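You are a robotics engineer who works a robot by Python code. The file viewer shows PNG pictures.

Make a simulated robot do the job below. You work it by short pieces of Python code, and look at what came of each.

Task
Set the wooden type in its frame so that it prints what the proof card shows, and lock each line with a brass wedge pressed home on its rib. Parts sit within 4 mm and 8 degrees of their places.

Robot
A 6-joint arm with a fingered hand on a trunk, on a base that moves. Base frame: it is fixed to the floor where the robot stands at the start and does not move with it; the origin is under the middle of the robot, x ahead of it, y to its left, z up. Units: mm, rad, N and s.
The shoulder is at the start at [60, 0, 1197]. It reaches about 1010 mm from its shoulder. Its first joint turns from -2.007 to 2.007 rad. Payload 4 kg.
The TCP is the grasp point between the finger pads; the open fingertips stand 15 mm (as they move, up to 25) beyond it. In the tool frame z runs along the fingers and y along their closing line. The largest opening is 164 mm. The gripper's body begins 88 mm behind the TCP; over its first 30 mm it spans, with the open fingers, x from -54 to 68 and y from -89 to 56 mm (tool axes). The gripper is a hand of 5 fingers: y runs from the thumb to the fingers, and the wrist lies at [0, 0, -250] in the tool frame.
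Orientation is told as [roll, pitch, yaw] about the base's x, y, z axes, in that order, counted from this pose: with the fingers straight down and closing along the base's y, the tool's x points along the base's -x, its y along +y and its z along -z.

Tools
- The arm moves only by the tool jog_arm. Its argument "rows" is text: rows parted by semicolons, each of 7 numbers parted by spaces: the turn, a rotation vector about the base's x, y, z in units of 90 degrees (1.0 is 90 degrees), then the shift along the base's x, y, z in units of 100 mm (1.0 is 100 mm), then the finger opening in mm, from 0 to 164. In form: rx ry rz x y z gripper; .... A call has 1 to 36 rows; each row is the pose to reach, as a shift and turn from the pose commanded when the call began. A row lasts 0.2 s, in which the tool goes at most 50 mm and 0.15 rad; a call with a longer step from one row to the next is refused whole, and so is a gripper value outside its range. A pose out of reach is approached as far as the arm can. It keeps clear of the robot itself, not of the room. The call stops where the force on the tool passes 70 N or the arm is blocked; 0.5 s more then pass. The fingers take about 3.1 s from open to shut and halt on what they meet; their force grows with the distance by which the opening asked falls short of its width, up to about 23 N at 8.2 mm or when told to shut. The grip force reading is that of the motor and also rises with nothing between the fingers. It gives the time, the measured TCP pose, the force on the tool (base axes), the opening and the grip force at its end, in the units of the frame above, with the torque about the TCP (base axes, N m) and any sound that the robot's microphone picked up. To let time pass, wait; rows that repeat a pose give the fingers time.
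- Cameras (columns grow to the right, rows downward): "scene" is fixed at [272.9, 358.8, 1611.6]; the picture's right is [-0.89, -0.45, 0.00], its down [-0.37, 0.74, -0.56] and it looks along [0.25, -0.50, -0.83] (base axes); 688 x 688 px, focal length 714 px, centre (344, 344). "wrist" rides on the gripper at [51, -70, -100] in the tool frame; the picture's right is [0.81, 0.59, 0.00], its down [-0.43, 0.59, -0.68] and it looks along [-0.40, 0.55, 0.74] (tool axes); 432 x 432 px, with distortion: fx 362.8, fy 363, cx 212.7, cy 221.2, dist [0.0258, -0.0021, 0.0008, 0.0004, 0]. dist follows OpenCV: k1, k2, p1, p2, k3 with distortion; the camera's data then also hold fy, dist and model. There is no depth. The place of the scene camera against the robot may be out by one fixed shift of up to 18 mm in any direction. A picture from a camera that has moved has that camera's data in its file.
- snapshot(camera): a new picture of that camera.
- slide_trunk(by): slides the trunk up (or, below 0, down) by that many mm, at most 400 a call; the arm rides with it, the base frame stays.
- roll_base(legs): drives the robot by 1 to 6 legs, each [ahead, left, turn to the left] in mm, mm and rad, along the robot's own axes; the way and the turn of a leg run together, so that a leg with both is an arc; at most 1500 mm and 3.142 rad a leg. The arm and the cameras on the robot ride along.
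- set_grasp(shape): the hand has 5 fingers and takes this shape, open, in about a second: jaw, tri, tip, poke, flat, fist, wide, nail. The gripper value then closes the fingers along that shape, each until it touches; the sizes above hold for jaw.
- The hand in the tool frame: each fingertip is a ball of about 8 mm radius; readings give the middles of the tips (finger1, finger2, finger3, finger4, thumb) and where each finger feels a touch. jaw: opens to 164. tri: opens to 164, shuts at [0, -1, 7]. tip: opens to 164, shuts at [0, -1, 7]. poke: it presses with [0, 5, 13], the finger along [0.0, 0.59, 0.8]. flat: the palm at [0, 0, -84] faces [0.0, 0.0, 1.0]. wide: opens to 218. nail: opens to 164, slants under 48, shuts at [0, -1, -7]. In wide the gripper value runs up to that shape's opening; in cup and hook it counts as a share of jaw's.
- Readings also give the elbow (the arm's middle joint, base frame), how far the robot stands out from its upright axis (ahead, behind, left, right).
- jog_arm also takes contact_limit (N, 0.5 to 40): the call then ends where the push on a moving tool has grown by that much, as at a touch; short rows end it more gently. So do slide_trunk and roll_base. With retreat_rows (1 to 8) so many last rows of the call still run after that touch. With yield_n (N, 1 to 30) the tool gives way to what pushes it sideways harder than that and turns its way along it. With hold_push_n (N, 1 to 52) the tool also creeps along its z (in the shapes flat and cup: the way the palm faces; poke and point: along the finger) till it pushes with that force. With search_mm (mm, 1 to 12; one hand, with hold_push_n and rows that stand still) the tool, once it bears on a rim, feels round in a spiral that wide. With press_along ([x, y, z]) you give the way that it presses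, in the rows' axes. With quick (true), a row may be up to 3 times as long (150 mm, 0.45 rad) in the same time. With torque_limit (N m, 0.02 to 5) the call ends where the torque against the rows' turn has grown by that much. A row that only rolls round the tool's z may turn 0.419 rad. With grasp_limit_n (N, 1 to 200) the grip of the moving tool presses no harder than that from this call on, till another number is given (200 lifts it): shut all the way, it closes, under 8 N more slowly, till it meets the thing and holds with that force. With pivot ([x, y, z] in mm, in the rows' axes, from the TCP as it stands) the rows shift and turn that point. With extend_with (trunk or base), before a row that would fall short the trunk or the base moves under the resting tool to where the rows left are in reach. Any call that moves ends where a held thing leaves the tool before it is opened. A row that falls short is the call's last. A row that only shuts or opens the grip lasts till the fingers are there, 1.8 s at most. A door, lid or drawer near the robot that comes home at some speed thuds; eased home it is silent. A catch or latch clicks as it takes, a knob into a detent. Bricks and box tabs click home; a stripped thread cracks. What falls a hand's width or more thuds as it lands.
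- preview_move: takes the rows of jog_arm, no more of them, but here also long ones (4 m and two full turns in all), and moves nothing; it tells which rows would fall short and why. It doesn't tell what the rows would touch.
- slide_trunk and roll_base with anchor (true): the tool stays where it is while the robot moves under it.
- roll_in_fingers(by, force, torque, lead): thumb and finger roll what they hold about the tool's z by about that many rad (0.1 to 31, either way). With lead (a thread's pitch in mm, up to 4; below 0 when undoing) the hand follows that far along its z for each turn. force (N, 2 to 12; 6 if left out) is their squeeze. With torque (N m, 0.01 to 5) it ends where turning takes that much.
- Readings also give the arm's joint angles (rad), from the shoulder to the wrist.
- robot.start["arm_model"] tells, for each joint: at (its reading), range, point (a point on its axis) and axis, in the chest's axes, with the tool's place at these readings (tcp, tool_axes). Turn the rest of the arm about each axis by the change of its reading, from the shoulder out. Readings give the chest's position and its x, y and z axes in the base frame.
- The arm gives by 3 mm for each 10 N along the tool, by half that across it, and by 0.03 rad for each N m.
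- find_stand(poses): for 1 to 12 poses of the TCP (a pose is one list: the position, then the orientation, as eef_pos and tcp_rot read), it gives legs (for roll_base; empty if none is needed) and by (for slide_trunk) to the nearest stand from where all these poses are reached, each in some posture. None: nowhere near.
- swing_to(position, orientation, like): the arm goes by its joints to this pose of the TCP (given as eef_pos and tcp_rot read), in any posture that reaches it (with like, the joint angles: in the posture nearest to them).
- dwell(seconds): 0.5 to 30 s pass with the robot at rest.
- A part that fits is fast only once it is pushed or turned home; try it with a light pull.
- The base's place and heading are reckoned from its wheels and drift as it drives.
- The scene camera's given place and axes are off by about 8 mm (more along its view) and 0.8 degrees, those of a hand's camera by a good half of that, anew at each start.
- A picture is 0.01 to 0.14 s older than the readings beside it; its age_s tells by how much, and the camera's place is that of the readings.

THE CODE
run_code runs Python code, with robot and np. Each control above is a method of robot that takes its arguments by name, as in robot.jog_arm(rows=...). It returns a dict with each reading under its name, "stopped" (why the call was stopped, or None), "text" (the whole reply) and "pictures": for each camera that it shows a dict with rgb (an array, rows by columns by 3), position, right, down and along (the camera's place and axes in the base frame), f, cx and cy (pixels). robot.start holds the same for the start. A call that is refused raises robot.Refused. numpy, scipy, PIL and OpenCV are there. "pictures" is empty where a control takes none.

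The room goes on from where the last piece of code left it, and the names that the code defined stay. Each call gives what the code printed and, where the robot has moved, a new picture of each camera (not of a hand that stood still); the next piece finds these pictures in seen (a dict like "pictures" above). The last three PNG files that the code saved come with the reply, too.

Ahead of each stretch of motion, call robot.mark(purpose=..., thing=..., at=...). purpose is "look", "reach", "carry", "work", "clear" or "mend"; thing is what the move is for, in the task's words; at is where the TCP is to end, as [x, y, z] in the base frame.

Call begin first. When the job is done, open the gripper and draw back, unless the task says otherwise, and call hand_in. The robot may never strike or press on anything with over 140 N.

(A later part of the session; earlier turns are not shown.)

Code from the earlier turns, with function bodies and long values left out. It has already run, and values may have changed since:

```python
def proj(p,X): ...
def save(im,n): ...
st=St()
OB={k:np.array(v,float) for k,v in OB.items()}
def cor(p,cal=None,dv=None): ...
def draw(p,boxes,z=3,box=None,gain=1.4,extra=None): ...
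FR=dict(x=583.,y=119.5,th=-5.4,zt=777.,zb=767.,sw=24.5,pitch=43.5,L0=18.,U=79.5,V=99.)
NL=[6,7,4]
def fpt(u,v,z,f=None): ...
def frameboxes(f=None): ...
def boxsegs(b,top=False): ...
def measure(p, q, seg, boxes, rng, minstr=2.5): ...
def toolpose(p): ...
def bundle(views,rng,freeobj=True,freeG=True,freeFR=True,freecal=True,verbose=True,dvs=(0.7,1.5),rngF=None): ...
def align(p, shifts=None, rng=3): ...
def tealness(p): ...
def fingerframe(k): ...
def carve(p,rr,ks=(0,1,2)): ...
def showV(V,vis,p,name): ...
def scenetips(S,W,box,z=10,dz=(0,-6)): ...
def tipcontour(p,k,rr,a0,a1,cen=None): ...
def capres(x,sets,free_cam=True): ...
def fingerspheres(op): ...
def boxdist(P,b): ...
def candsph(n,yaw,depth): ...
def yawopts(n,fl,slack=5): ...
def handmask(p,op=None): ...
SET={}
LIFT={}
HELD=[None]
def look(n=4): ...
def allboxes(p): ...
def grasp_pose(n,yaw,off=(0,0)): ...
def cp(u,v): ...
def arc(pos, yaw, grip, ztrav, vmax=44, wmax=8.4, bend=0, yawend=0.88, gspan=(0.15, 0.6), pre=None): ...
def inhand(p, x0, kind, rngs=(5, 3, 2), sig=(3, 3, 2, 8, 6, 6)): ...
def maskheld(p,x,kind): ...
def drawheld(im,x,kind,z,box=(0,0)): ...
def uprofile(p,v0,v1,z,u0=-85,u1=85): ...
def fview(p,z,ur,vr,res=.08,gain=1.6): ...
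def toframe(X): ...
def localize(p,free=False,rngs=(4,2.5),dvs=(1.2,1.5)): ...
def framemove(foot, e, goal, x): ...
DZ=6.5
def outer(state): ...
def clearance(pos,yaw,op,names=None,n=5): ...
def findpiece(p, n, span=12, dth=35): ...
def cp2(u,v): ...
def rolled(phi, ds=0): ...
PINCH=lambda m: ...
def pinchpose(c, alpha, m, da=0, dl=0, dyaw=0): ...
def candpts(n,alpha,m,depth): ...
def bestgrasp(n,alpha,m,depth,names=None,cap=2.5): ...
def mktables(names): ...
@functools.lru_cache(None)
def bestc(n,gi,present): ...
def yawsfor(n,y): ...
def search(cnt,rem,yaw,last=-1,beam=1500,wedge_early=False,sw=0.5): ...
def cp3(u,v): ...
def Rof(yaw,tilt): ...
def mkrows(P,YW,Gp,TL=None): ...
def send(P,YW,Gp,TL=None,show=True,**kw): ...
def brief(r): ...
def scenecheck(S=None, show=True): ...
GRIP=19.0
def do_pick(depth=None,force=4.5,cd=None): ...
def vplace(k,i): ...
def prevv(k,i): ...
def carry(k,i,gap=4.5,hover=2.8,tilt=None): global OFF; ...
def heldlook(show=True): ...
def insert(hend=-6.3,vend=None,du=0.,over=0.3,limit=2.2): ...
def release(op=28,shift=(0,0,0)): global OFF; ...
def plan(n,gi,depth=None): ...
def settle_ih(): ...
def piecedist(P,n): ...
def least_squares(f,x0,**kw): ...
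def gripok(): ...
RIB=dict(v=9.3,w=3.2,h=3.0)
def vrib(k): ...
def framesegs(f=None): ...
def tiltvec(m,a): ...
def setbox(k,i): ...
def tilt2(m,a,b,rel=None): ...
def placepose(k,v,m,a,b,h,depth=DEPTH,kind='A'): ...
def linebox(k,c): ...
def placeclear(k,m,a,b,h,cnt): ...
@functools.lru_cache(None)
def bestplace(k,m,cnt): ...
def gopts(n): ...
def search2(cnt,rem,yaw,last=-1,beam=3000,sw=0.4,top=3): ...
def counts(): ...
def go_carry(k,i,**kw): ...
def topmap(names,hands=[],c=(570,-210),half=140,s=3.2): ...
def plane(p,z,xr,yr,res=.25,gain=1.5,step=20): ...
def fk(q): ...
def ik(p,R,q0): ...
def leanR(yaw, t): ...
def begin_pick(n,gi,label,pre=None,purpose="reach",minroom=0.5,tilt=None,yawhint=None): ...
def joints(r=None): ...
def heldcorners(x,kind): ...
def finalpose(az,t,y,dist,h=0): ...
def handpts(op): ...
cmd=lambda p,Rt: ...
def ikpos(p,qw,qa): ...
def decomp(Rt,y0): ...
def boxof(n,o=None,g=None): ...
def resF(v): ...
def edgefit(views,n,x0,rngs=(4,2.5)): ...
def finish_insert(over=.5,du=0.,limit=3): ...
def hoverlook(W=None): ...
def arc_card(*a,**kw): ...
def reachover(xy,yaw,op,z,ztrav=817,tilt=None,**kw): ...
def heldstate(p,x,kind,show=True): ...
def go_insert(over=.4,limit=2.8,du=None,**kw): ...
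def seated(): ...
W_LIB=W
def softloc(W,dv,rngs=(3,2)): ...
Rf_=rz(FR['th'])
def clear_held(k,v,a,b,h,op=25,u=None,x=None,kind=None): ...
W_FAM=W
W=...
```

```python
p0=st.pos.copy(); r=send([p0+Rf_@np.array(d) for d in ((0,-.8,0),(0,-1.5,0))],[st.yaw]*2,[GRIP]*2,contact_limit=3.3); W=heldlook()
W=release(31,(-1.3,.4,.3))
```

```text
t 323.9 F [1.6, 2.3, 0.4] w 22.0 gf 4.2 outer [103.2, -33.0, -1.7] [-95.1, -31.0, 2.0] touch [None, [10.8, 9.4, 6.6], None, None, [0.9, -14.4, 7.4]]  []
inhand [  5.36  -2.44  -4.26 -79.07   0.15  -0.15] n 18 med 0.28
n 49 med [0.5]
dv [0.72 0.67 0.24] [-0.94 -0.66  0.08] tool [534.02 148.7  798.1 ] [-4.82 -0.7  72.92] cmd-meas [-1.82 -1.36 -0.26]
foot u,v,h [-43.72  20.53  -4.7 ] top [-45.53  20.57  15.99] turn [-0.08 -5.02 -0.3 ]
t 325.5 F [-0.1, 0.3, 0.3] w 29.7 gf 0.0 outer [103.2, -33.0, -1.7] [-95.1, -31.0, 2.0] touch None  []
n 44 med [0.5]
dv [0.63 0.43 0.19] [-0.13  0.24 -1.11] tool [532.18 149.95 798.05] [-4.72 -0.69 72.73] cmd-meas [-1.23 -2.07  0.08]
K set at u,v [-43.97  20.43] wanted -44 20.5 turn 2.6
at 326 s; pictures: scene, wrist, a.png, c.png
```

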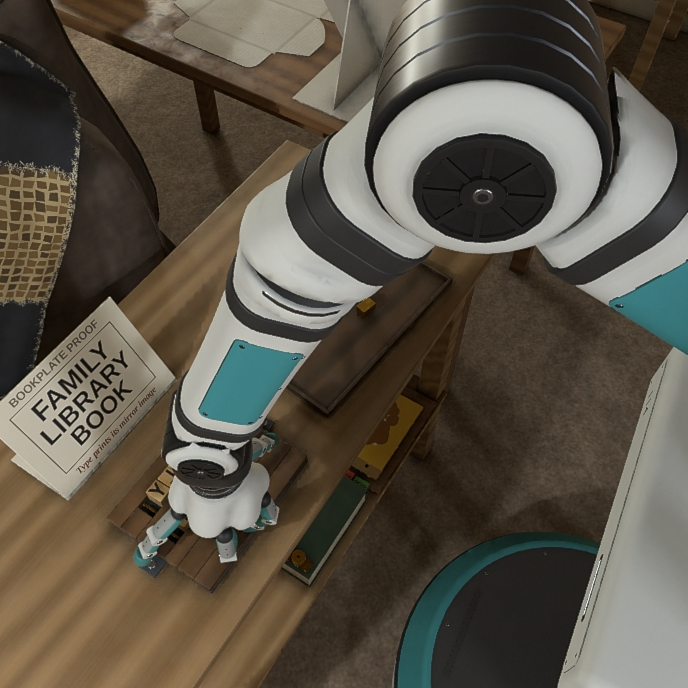

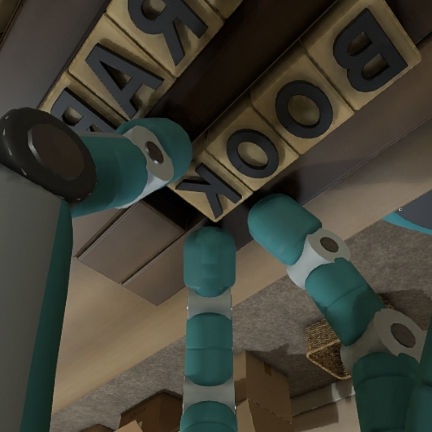

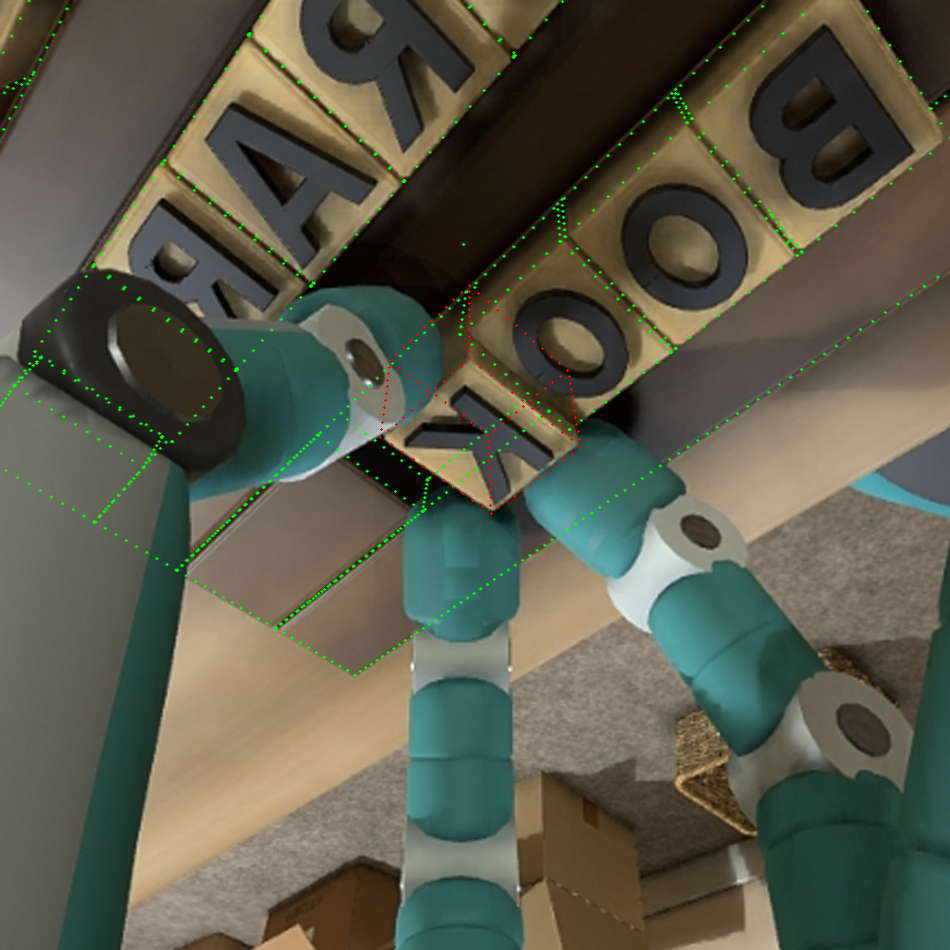

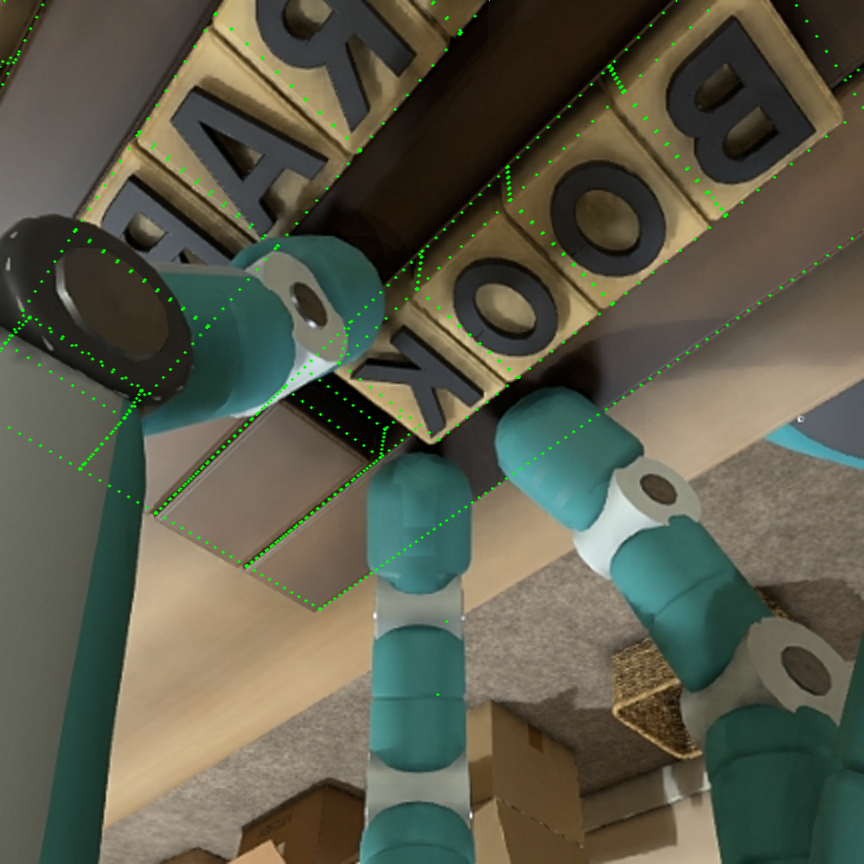

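```python
print(RIB,[vrib(k) for k in range(3)])
for m_ in SET:
    k_,i_=SET[m_]; print(m_,round(toframe(np.r_[OB[m_][:2],0])[1]-vplace(k_,i_),1),end='; ')
    if not (k_==0 and i_==5): OB[m_]=np.r_[fpt((1-k_)*44,vplace(k_,i_),0)[:2],FR['th']]
for Wv in (W_FAM,W_LIB):
    Wv['dv']=np.zeros(6); align(Wv); localize(Wv,False,(4,3,2))
ims=[fview(W_FAM,FR['zb']+3,(-16,60),(42,86),res=.09,gain=2.2),fview(W_LIB,FR['zb']+3,(-60,16),(26,86),res=.09,gain=2.2)]
save(ims[0],'a.png'); save(ims[1],'b.png')
save(np.hstack([fview(W_FAM,FR['zt'],(-16,60),(42,86),res=.09,gain=2.2),fview(W_FAM,FR['zb']+20.8,(-16,60),(42,86),res=.09,gain=1.5)]),'c.png')
```

```text
{'v': 9.3, 'w': 3.2, 'h': 3.0} [60.2, 70.2, 40.2]
L2 0.0; I2 0.0; B1 0.0; R2 0.0; A2 -0.1; R1 0.3; B2 -0.0; F 0.0; A1 0.0; M -0.0; O2 0.0; Y1 -0.3; I1 0.0; O1 0.0; L1 0.0; Y2 0.7; K -0.1; n 84 med [0.38]
dv [-1.02 -0.52  1.81] [0.16 0.33 0.01] tool [627.22 160.12 796.93] [ -6.24  -3.47 -79.36] cmd-meas [-96.27 -12.24   1.2 ]
n 68 med [0.44]
dv [ 2.01 -1.2   0.04] [-0.27 -0.49  0.85] tool [584.01 175.07 799.08] [ -1.63  -4.66 -77.17] cmd-meas [-53.06 -27.19  -0.94]
at 326 s; pictures: a.png, b.png, c.png
```

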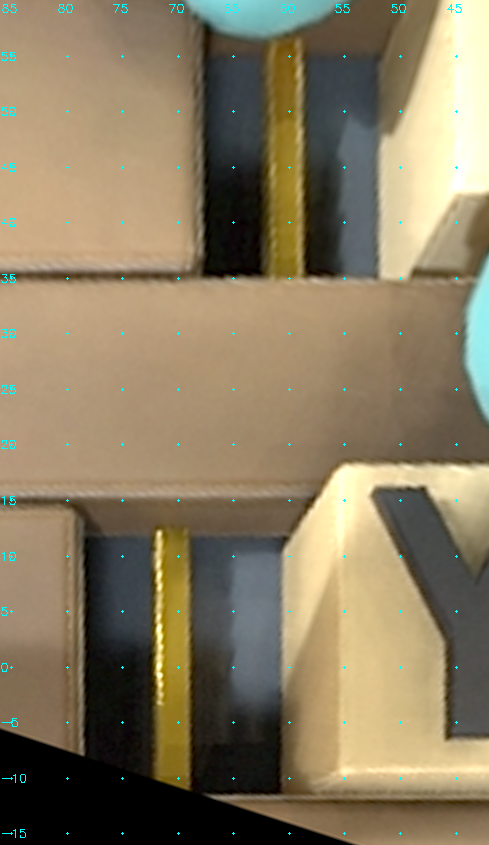

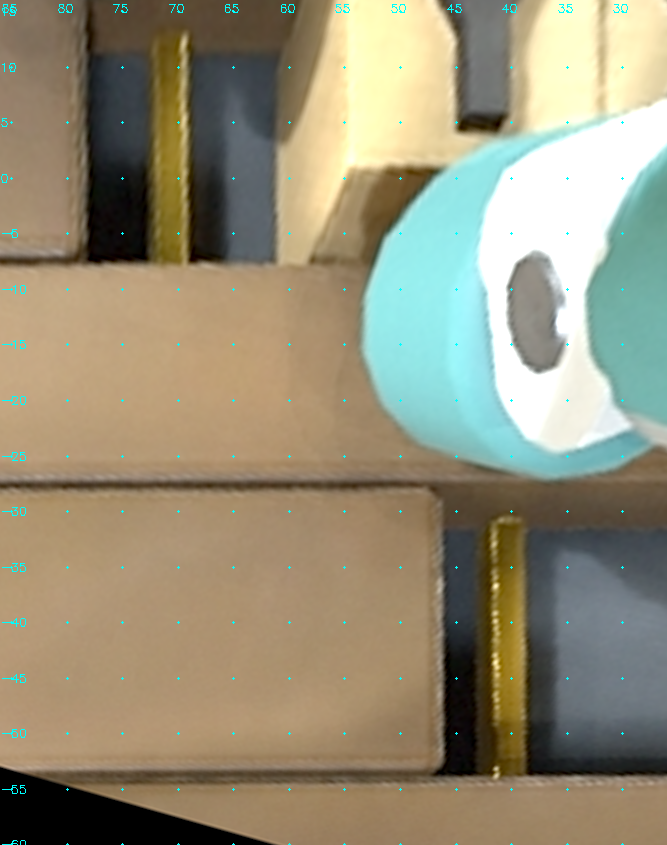

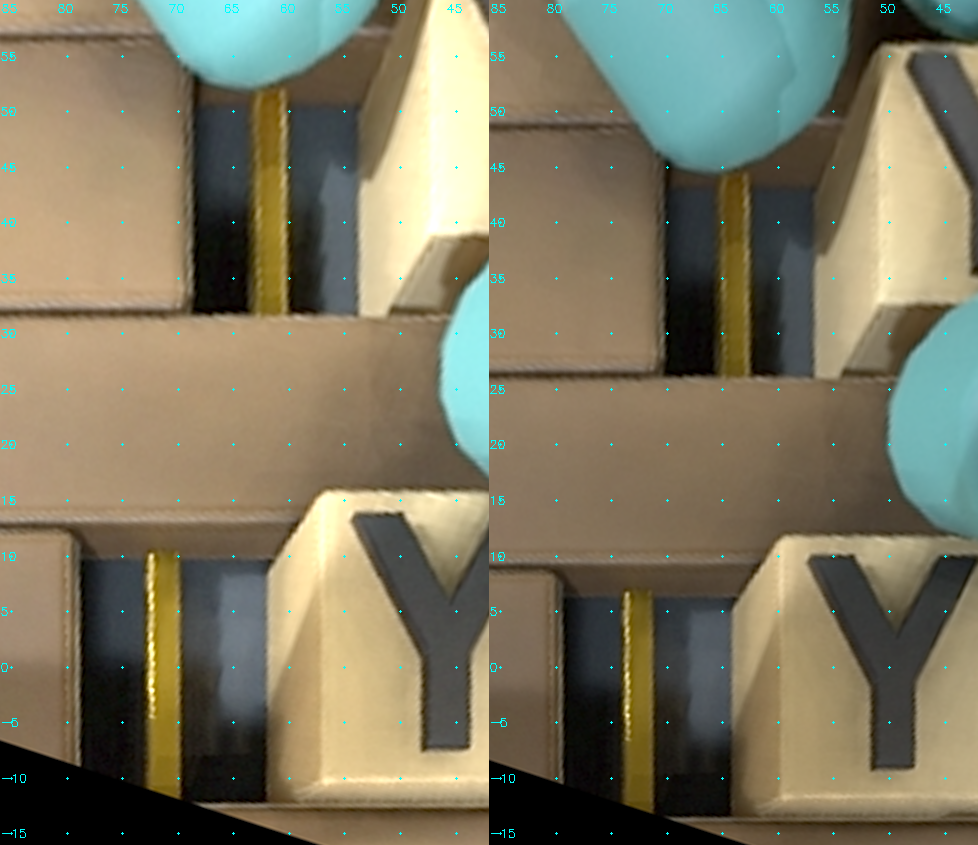

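```python
RIB['v']=9.1
OFF=st.pos-np.array(st.last['eef_pos'])+[.2,0,.3]; print(OFF)
_hl=hoverlook
def hoverlook(W=None):
    # few pieces are left, so the arm's own reading fixes the view and the wedge is fitted in it
    n=st.job['n']; W=W or look(6); allo=[m for m in OB if m!=HELD[0]]
    W['objs']=[m for m in allo if m not in SET]; W['useframe']=False; align(W); softloc(W,W['dv'],(4,2.5))
    old=OB[n].copy(); bundle([W],2.5,[n],False,False,False,dvs=(1.2,1.5),verbose=False); print(n,'shift',OB[n]-old,'eef-meas',np.array(st.last['eef_pos'])-toolpose(W)[0])
    st.W=W; save(draw(W,[boxof(m) for m in allo]+frameboxes(),2),'a.png'); save(draw(W,[boxof(n)],6,(130,90,290,250),gain=1.8),'b.png'); return W
W=begin_pick('W1',1,'brass wedge'); print(st.pos-np.array(st.last['eef_pos']))
```

```text
[-0.05 -0.52  0.34]
W1 plan (array([ 0.,  0.,  0., 31.]), np.float64(3.0), np.float64(65.3), np.float64(76.7)) yaw 54
rows 12 card 9
t 328.9 F [0.2, -0.3, -0.9] w 31.4 gf 0.1 outer [111.4, -37.0, -10.5] [-112.2, -37.2, -10.7] touch None  []
n 7 med [0.43]
dv [-0.47 -0.68  1.09] [ 0.14 -0.16  0.01] tool [ 655.66 -108.53  809.84] [ 0.05  0.12 54.16] cmd-meas [ 1.43 -1.15  1.31]
W1 shift [ 0.36  0.9  -1.31] eef-meas [ 0.76 -1.96 -0.26]
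[0.2  0.13 1.25]
at 329 s; pictures: scene, wrist, a.png, b.png
```

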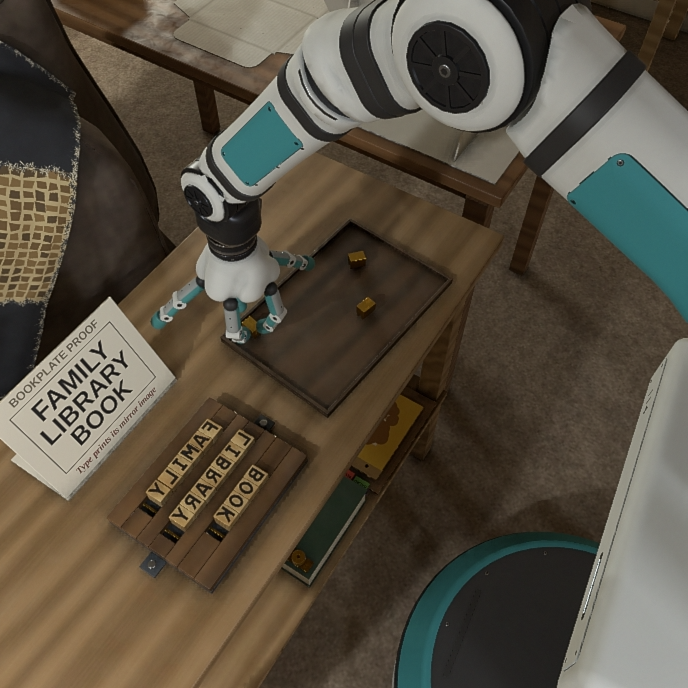

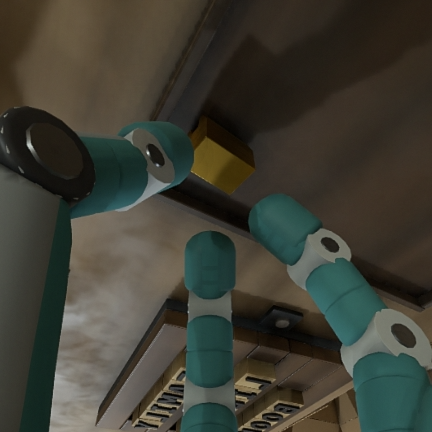

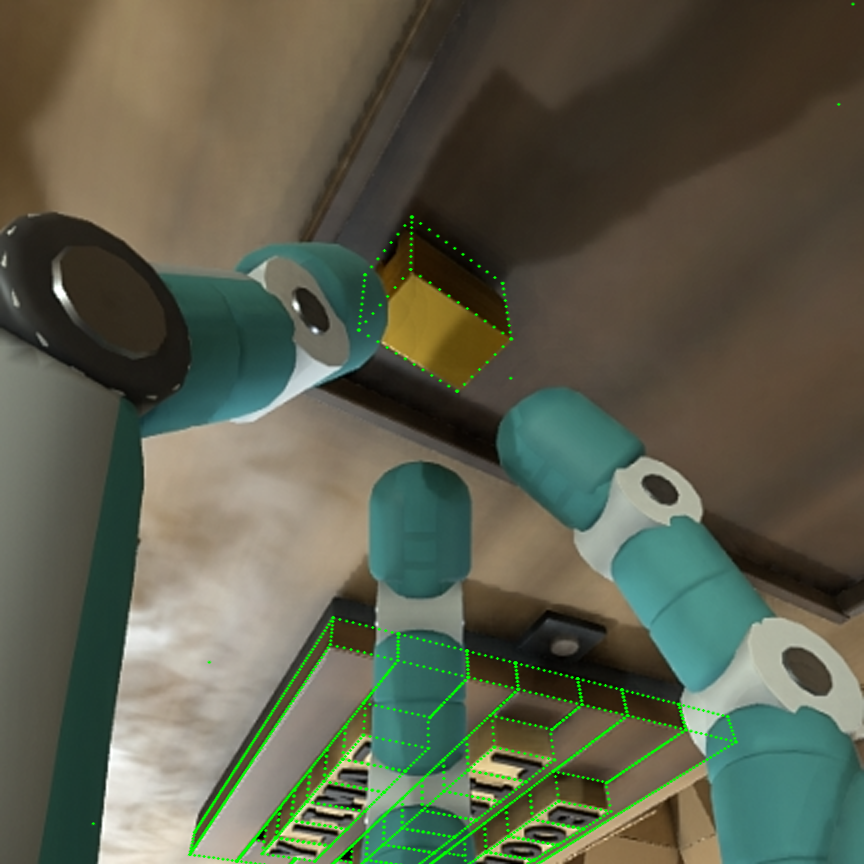

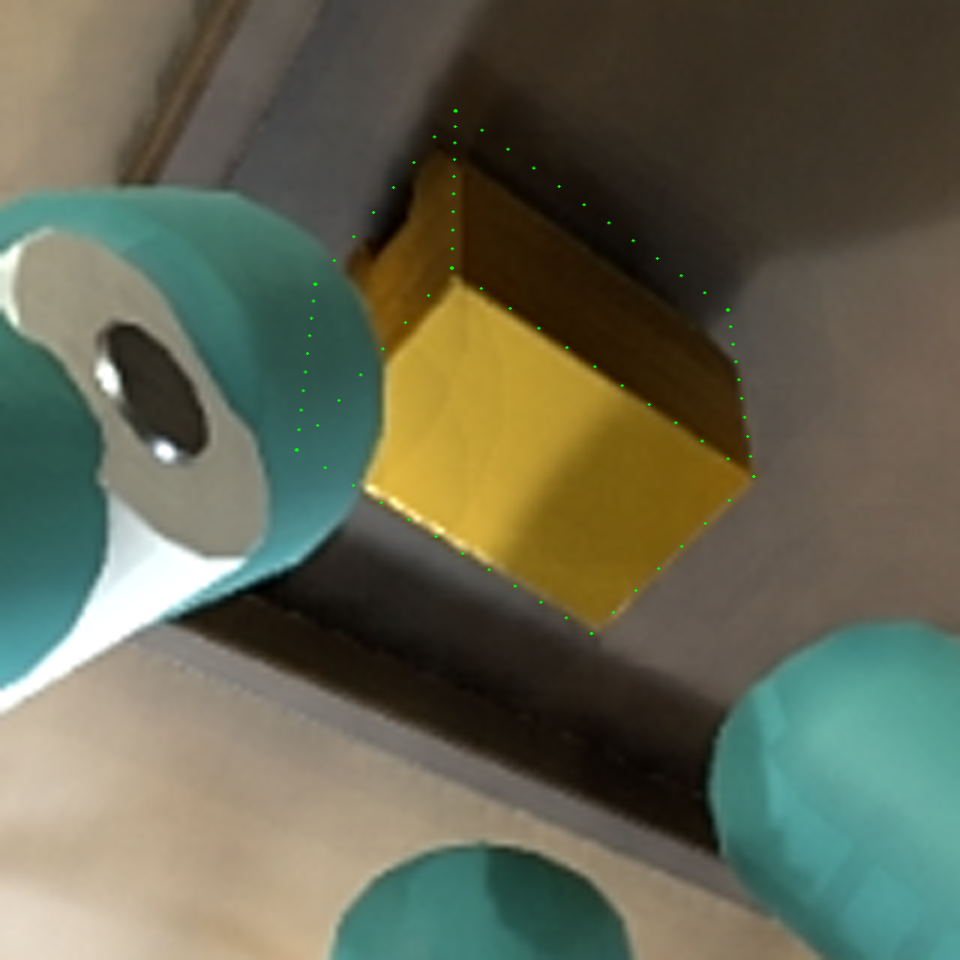

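```python
W=do_pick(depth=3.5,force=7,cd=(0,0,0))
if W is not None and gripok():
    settle_ih(); st.job['v']=vrib(0)+2; W=go_carry(0,6)
    save(drawheld(draw(W,allboxes(W),6,(130,110,290,270),gain=1.8),st.IH,'W',6,(130,110)),'b.png')
```

```text
t 330.3 F [0.1, 0.6, 0.5] w 31.5 gf 0.1 outer [111.4, -37.0, -10.5] [-112.2, -37.2, -10.7] touch None  []
t 331.4 F [-0.5, -0.2, 0.5] w 26.0 gf 6.9 outer [106.4, -34.4, -5.1] [-105.7, -34.0, -4.5] touch [None, [7.6, 10.0, 6.6], None, None, [2.4, -12.7, 5.7]]  []
inhand [  3.72  -0.51  -4.3  -73.64  -0.9   -0.33] n 9 med 0.06
expected [  5.6  -1.   -4.3 -72.    0.    0. ]
n 40 med [0.36]
dv [ 0.83 -0.03  0.77] [0.45 0.27 0.7 ] tool [ 659.12 -109.94  790.38] [ 0.19  0.14 52.87] cmd-meas [-0.54 -0.21  0.3 ]
place (0.825, (5, 3, -4), (0.7, 1.5, 3.3, 15.2))
rows 16 card 7
t 335.7 F [-0.2, -0.1, -1.1] w 23.7 gf 6.6 outer [89.2, -29.1, 4.8] [-89.0, -29.2, 5.1] touch [None, [9.5, 9.8, 6.6], None, None, [2.8, -12.6, 5.7]]  []
inhand [  3.84  -1.53  -3.58 -72.16  -1.14  -0.09] n 10 med 0.2
n 86 med [0.6]
dv [ 0.08 -0.01  0.89] [0.73 0.26 0.61] tool [628.64 180.11 806.44] [ 1.69  5.52 68.12] cmd-meas [0.52 0.05 0.48]
foot u,v,h [43.93 61.27  3.5 ] top [45.01 63.4  23.83] turn [-5.89  3.2   1.62]
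at 336 s; pictures: scene, wrist, a.png, b.png
```

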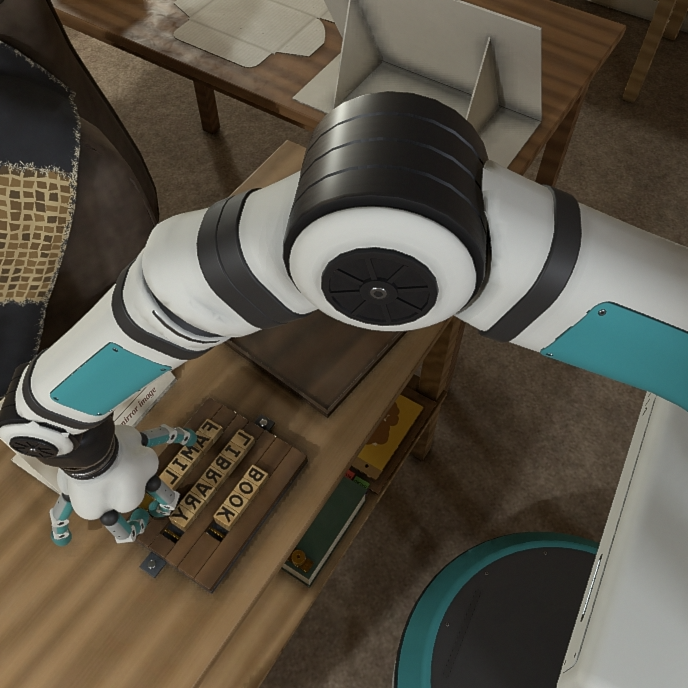

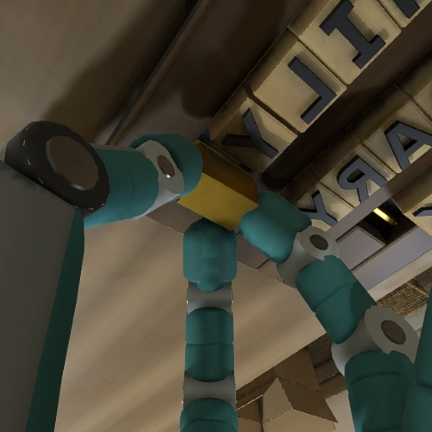

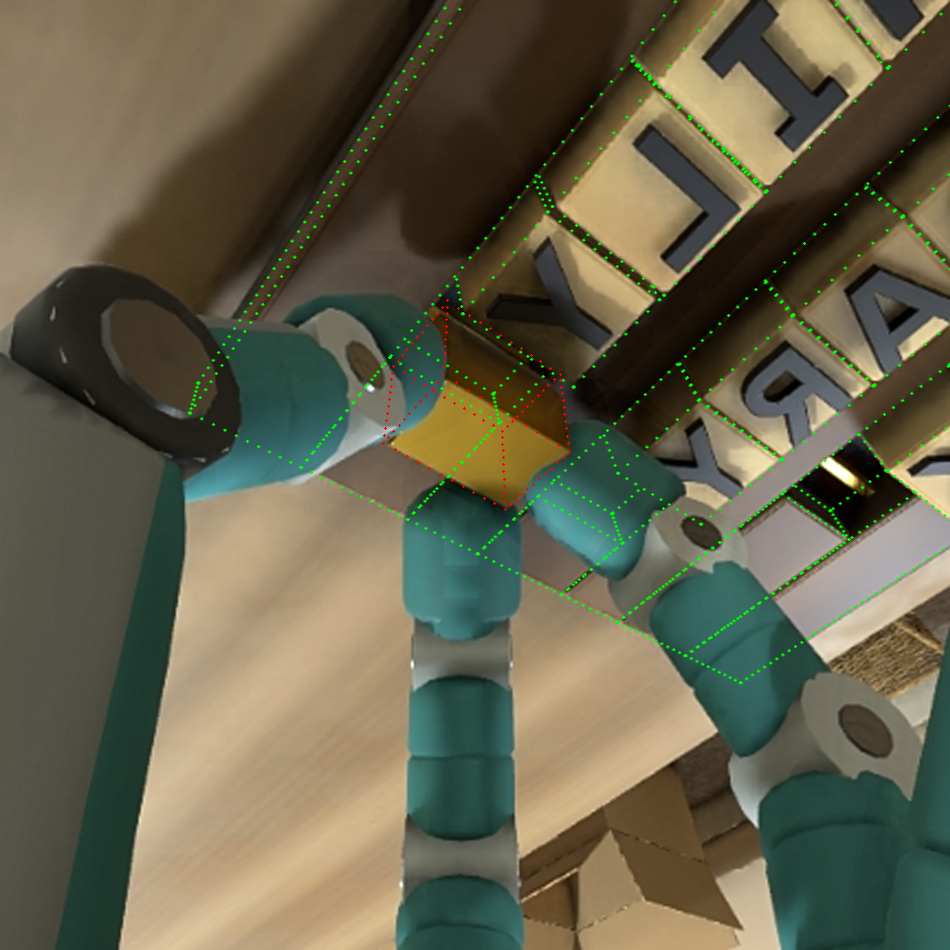

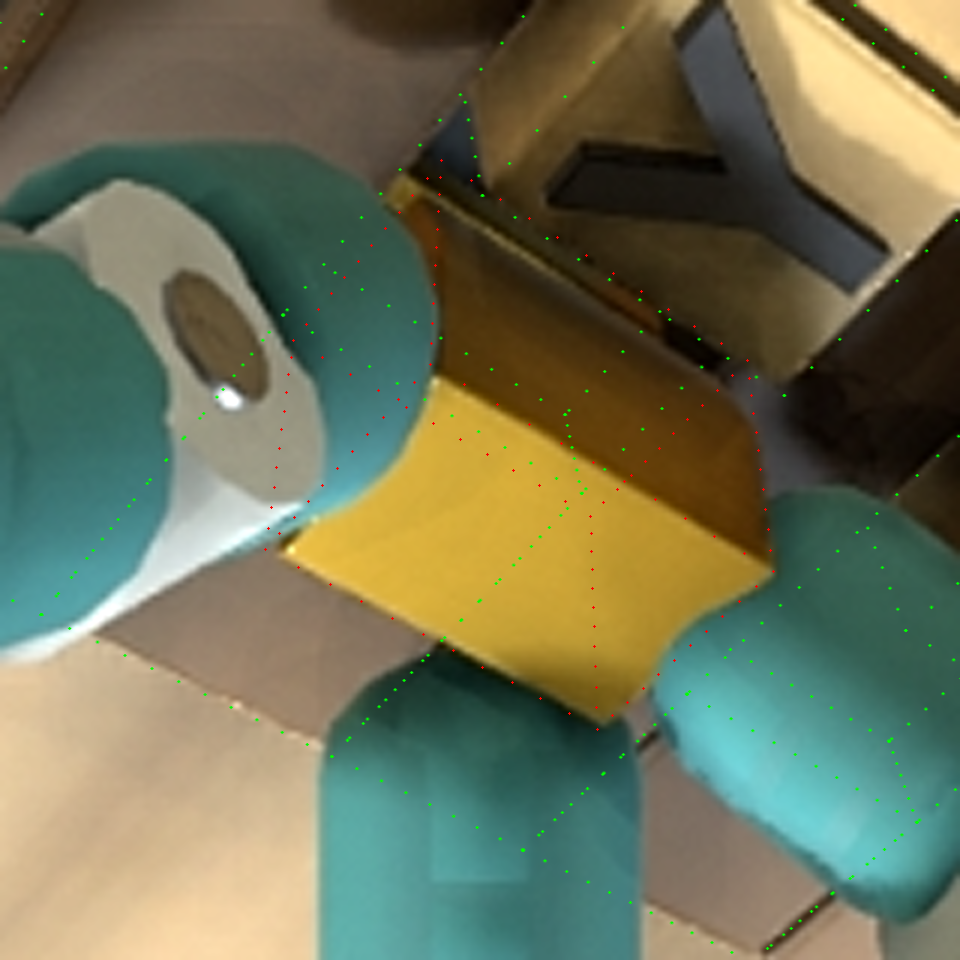

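```python
print(clear_held(0,61,5.5,3,-4.5))
st.job['abh']=(5,3,-4.6)
W=insert(hend=-4.6,vend=vrib(0)+.7,du=-.9,limit=3.3)
save(drawheld(draw(W,allboxes(W),6,(130,110,290,270),gain=1.8),st.IH,'W',6,(130,110)),'b.png')
```

```text
([0.0, 21.7, 45.8], [4.6, 1.6, 2.2], 2.8, 13.1, -3.1)
t 337.3 F [0.0, 0.3, -1.0] w 23.7 gf 6.9 outer [89.2, -29.1, 4.8] [-89.0, -29.2, 5.1] touch [None, [8.9, 9.7, 6.4], None, None, [2.6, -13.1, 5.5]]  []
rows 6
inhand [  3.88  -1.45  -3.49 -71.61  -1.73  -0.13] n 12 med 0.13
n 73 med [0.65]
dv [-0.27 -0.6   0.02] [0.03 0.54 0.56] tool [627.79 179.05 798.88] [ 1.72  5.68 66.26] cmd-meas [ 0.68  0.99 -0.06]
foot u,v,h [42.91 59.87 -4.1 ] top [44.06 62.23 16.2 ] turn [-6.59  3.28  0.3 ]
at 337 s; pictures: scene, wrist, a.png, b.png
```

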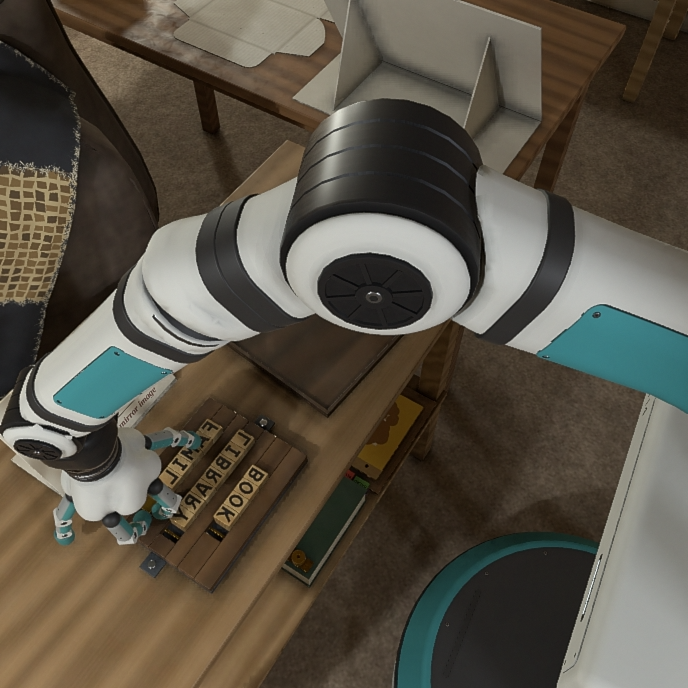

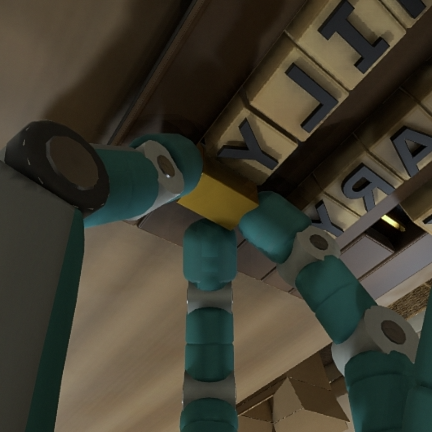

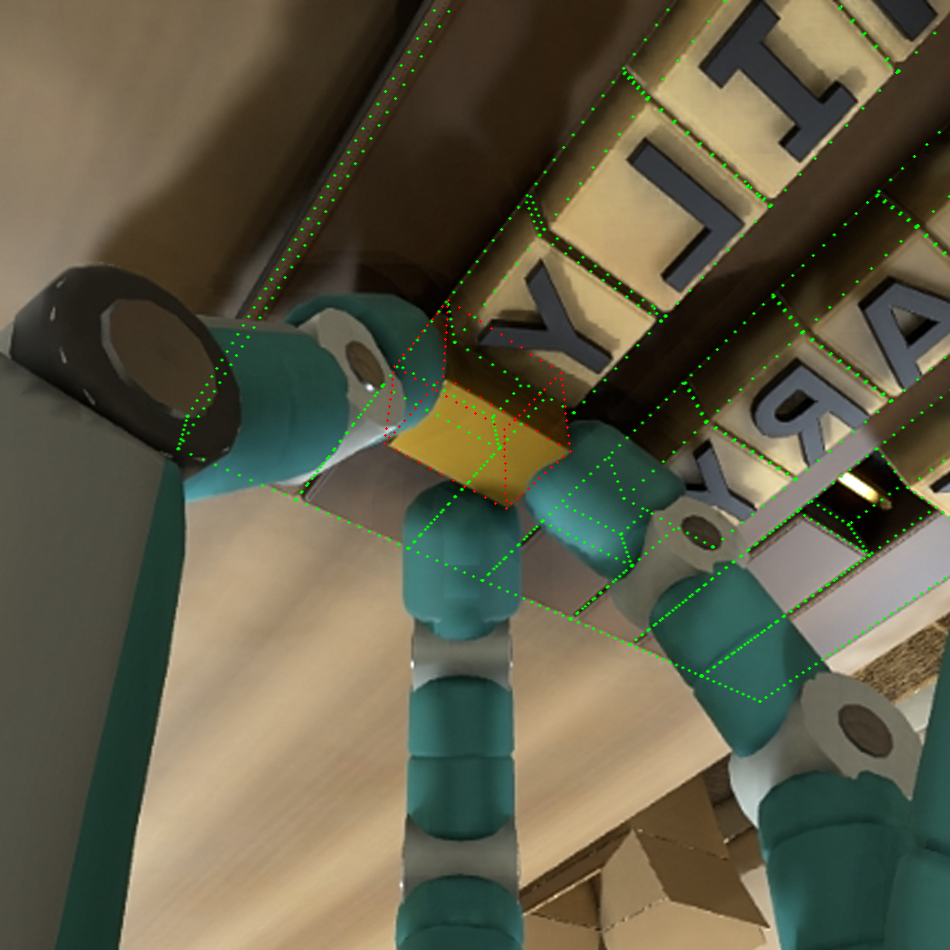

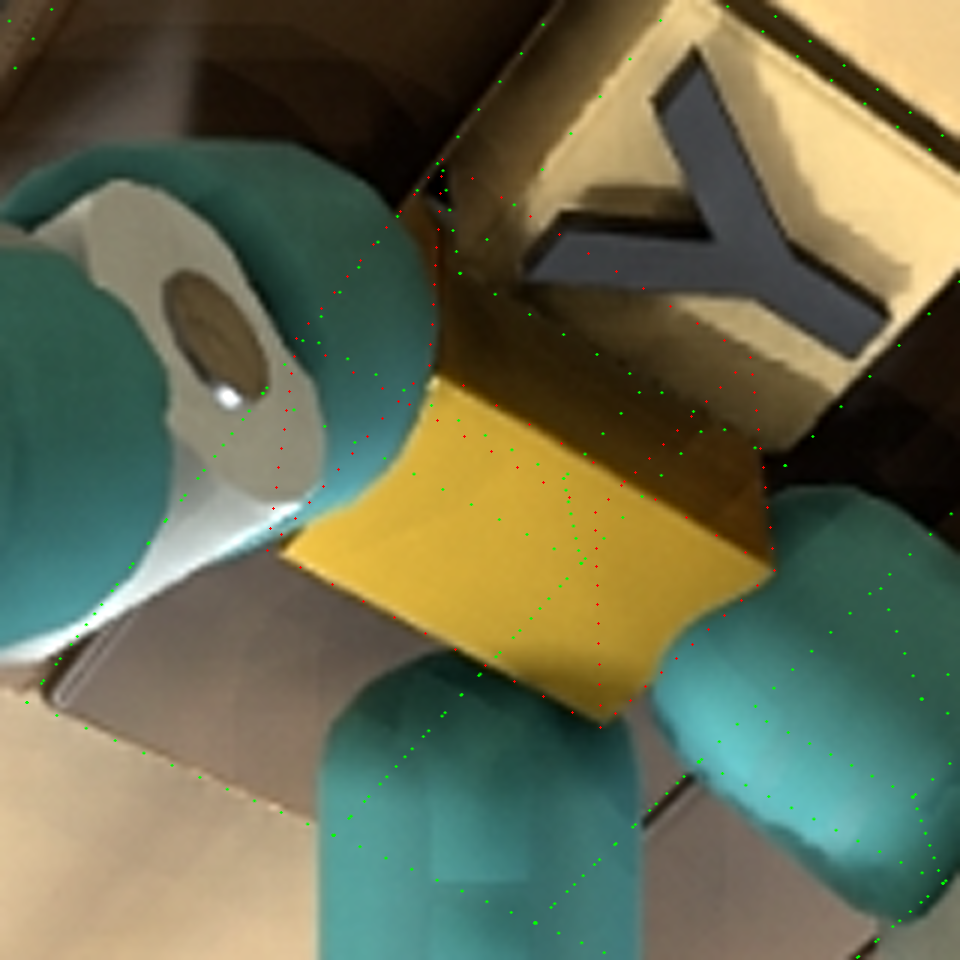

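```python
def release_w(op,pre,shift):
    global OFF
    j=st.job; n=j['n']; k=j['k']; T,R=toolpose(st.W); p0=st.pos.copy(); a=Rf_@np.array(pre,float); b=a+Rf_@np.array(shift,float)
    robot.mark(purpose="carry",thing=j['label'],at=(T+b).tolist())
    r=send([p0+a,p0+a,p0+(a+b)/2,p0+b,p0+b],[st.yaw]*5,[GRIP,GRIP,op,op,op]); print(r['text'][-200:] if 'sound' in r['text'] else 'no sound')
    HELD[0]=None; SET[n]=(k,NL[k]); OB[n]=np.r_[fpt((1-k)*44,vrib(k),0)[:2],FR['th']]
    dv=st.W['dv'].copy(); W=look(6); W['dv']=dv; W['objs']=[m for m in W['objs'] if m!=n]; localize(W,False,(3,2)); st.W=W; OFF=st.pos-toolpose(W)[0]
    save(draw(W,allboxes(W)+[boxof(n)],6,(130,110,290,270),gain=1.8),'b.png'); return W
W=release_w(31,(0,.6,-.4),(1.2,0,.3))
```

```text
t 339.4 F [1.0, 0.0, 0.6] w 31.3 gf 0.2 outer [107.7, -35.4, -6.3] [-110.2, -35.9, -7.2] touch None  []
no sound
n 81 med [0.67]
dv [-0.51 -0.6  -0.2 ] [ 0.17 -0.19  1.25] tool [628.95 179.84 798.06] [ 1.78  5.68 66.44] cmd-meas [0.78 0.67 0.66]
at 339 s; pictures: scene, wrist, b.png
```

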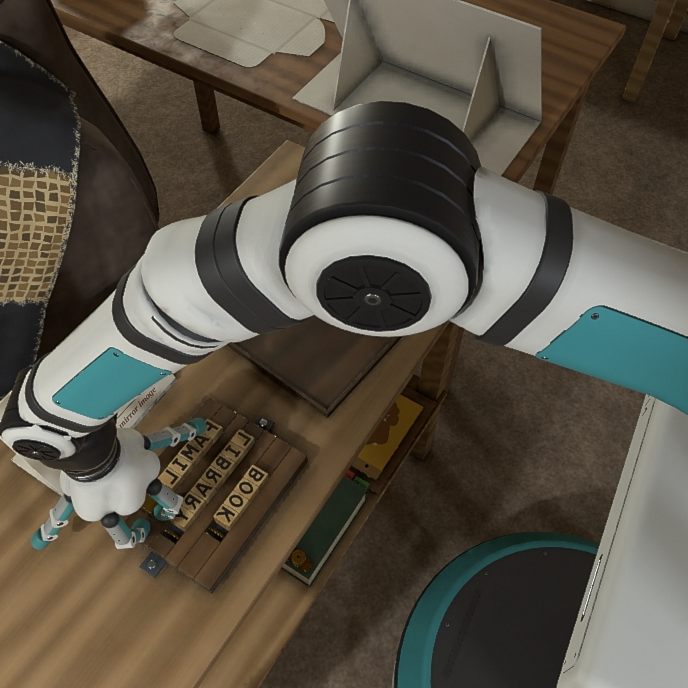

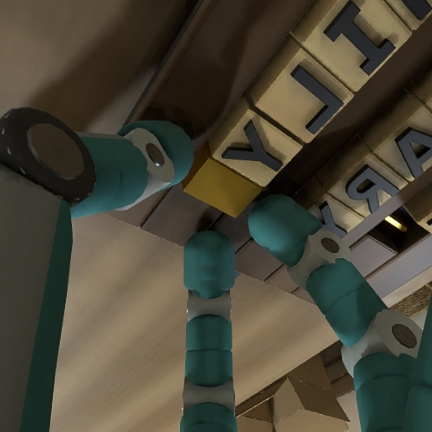

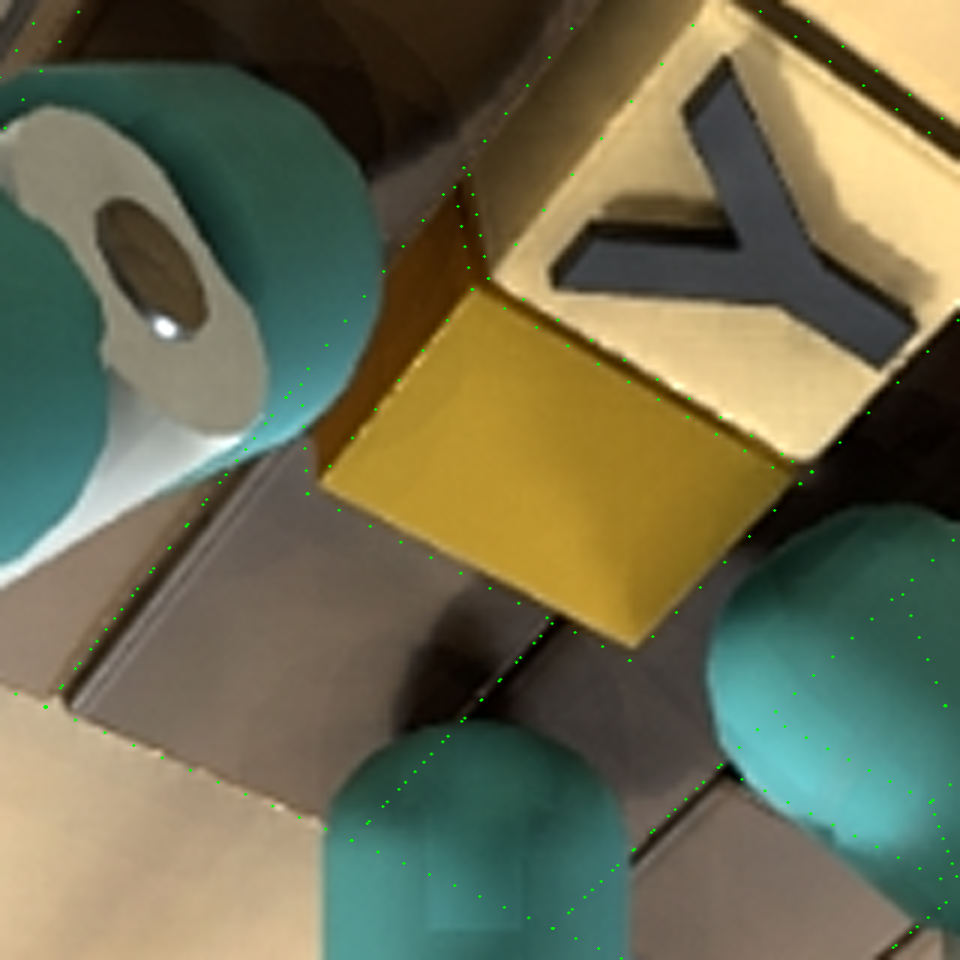

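```python
def topfit(W,n):
    # free fit of a set wedge's top face: place and height
    o=OB[n].copy(); W['objs']=[m for m in W['objs'] if m!=n]; q=cor(W); x=np.r_[o,0.]; x0=x.copy(); others=allboxes(W)
    for rg in (4,2.5):
        LIFT[n]=x[3]; b=boxof(n,x[:3]); obs=[]
        for k,sg in enumerate(boxsegs(b)[:8]):
            for m in measure(W,q,sg,others+[b],rg,2.0):
                if k<4 or m[0]<.55: obs.append((k,)+m)
        def res(v):
            LIFT[n]=v[3]; sg=boxsegs(boxof(n,v[:3])); e=np.array([((proj(q,sg[o[0]][0]+o[1]*(sg[o[0]][1]-sg[o[0]][0]))-o[2])@o[3])*min(1,o[4]/8) for o in obs])/.6
            f=toframe(np.r_[v[:2],0])-toframe(np.r_[x0[:2],0])
            return np.r_[np.sign(e)*np.sqrt(2*np.log1p(e*e/2)),f[0]/.4,f[1]/1.5,(v[2]-x0[2])/3,v[3]/4]
        x=least_squares(res,x).x
    LIFT[n]=0; print(n,'u,v',toframe(np.r_[x[:2],0])[:2],'turn',round(x[2]-FR['th'],1),'high by',round(x[3],2),len(obs)); return x
xw=topfit(W,'W1')
def overwedge(n,dv_=1.5,a=2,op=2):
    k=SET[n][0]; T,R=toolpose(st.W); top=boxof(n)[6]; tl=Rof(st.yaw,np.zeros(3)).T@(Rf_@np.array([-a,0,0.]))
    goal=fpt((1-k)*44,vrib(k)+dv_,top+9+2.2); d=goal-T; p0=st.pos.copy(); t0=st.tilt.copy(); g0=st.grip
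    robot.mark(purpose="work",thing="brass wedge",at=(goal-[0,0,2.5]).tolist())
    P=[p0+[0,0,5],p0+[0,0,d[2]+1]]+[p0+d*[f,f,1]+[0,0,z] for f,z in ((.3,3),(.7,3),(1,2),(1,.8),(1,0))]
    TL=[t0,t0]+[t0+(tl-t0)*f for f in (.3,.65,.9,1,1)]
    return send(P,[st.yaw]*7,[g0,g0,20,10,op,op,op],TL)
r=overwedge('W1'); print(r['fingertips'])
dv=st.W['dv'].copy(); W=look(4); W['dv']=dv; localize(W,False,(3,2)); st.W=W; T,R=toolpose(W)
print(np.round(toframe((np.array(r['fingertips'])-[0,0,DZ])@R.T+T),1)); save(draw(W,allboxes(W),2.2),'a.png')
```

```text
W1 u,v [43.9  59.68] turn -1.1 high by -0.46 9
t 341.3 F [0.2, -0.1, -0.2] w 0.0 gf 4.7 outer [109.1, -34.3, -7.3] [-110.2, -35.9, -7.2] touch None  ['heard: snap']
[[109.1, -34.3, -7.3], [6.1, 4.2, 8.7], [-7.3, 4.4, 8.9], [-110.2, -35.9, -7.2], [0.4, -6.6, 6.0]]
n 85 med [0.53]
dv [ 0.71 -0.17  0.8 ] [ 0.1   1.06 -0.86] tool [628.06 175.48 808.65] [-0.37  1.86 66.17] cmd-meas [0.41 0.07 0.48]
[[ 43.4 -51.3  39.7]
 [ 38.4  58.   20.1]
 [ 42.4  70.8  19.5]
 [112.5 156.7  32.5]
 [ 50.5  60.1  22.7]]
at 341 s; pictures: scene, wrist, a.png
```

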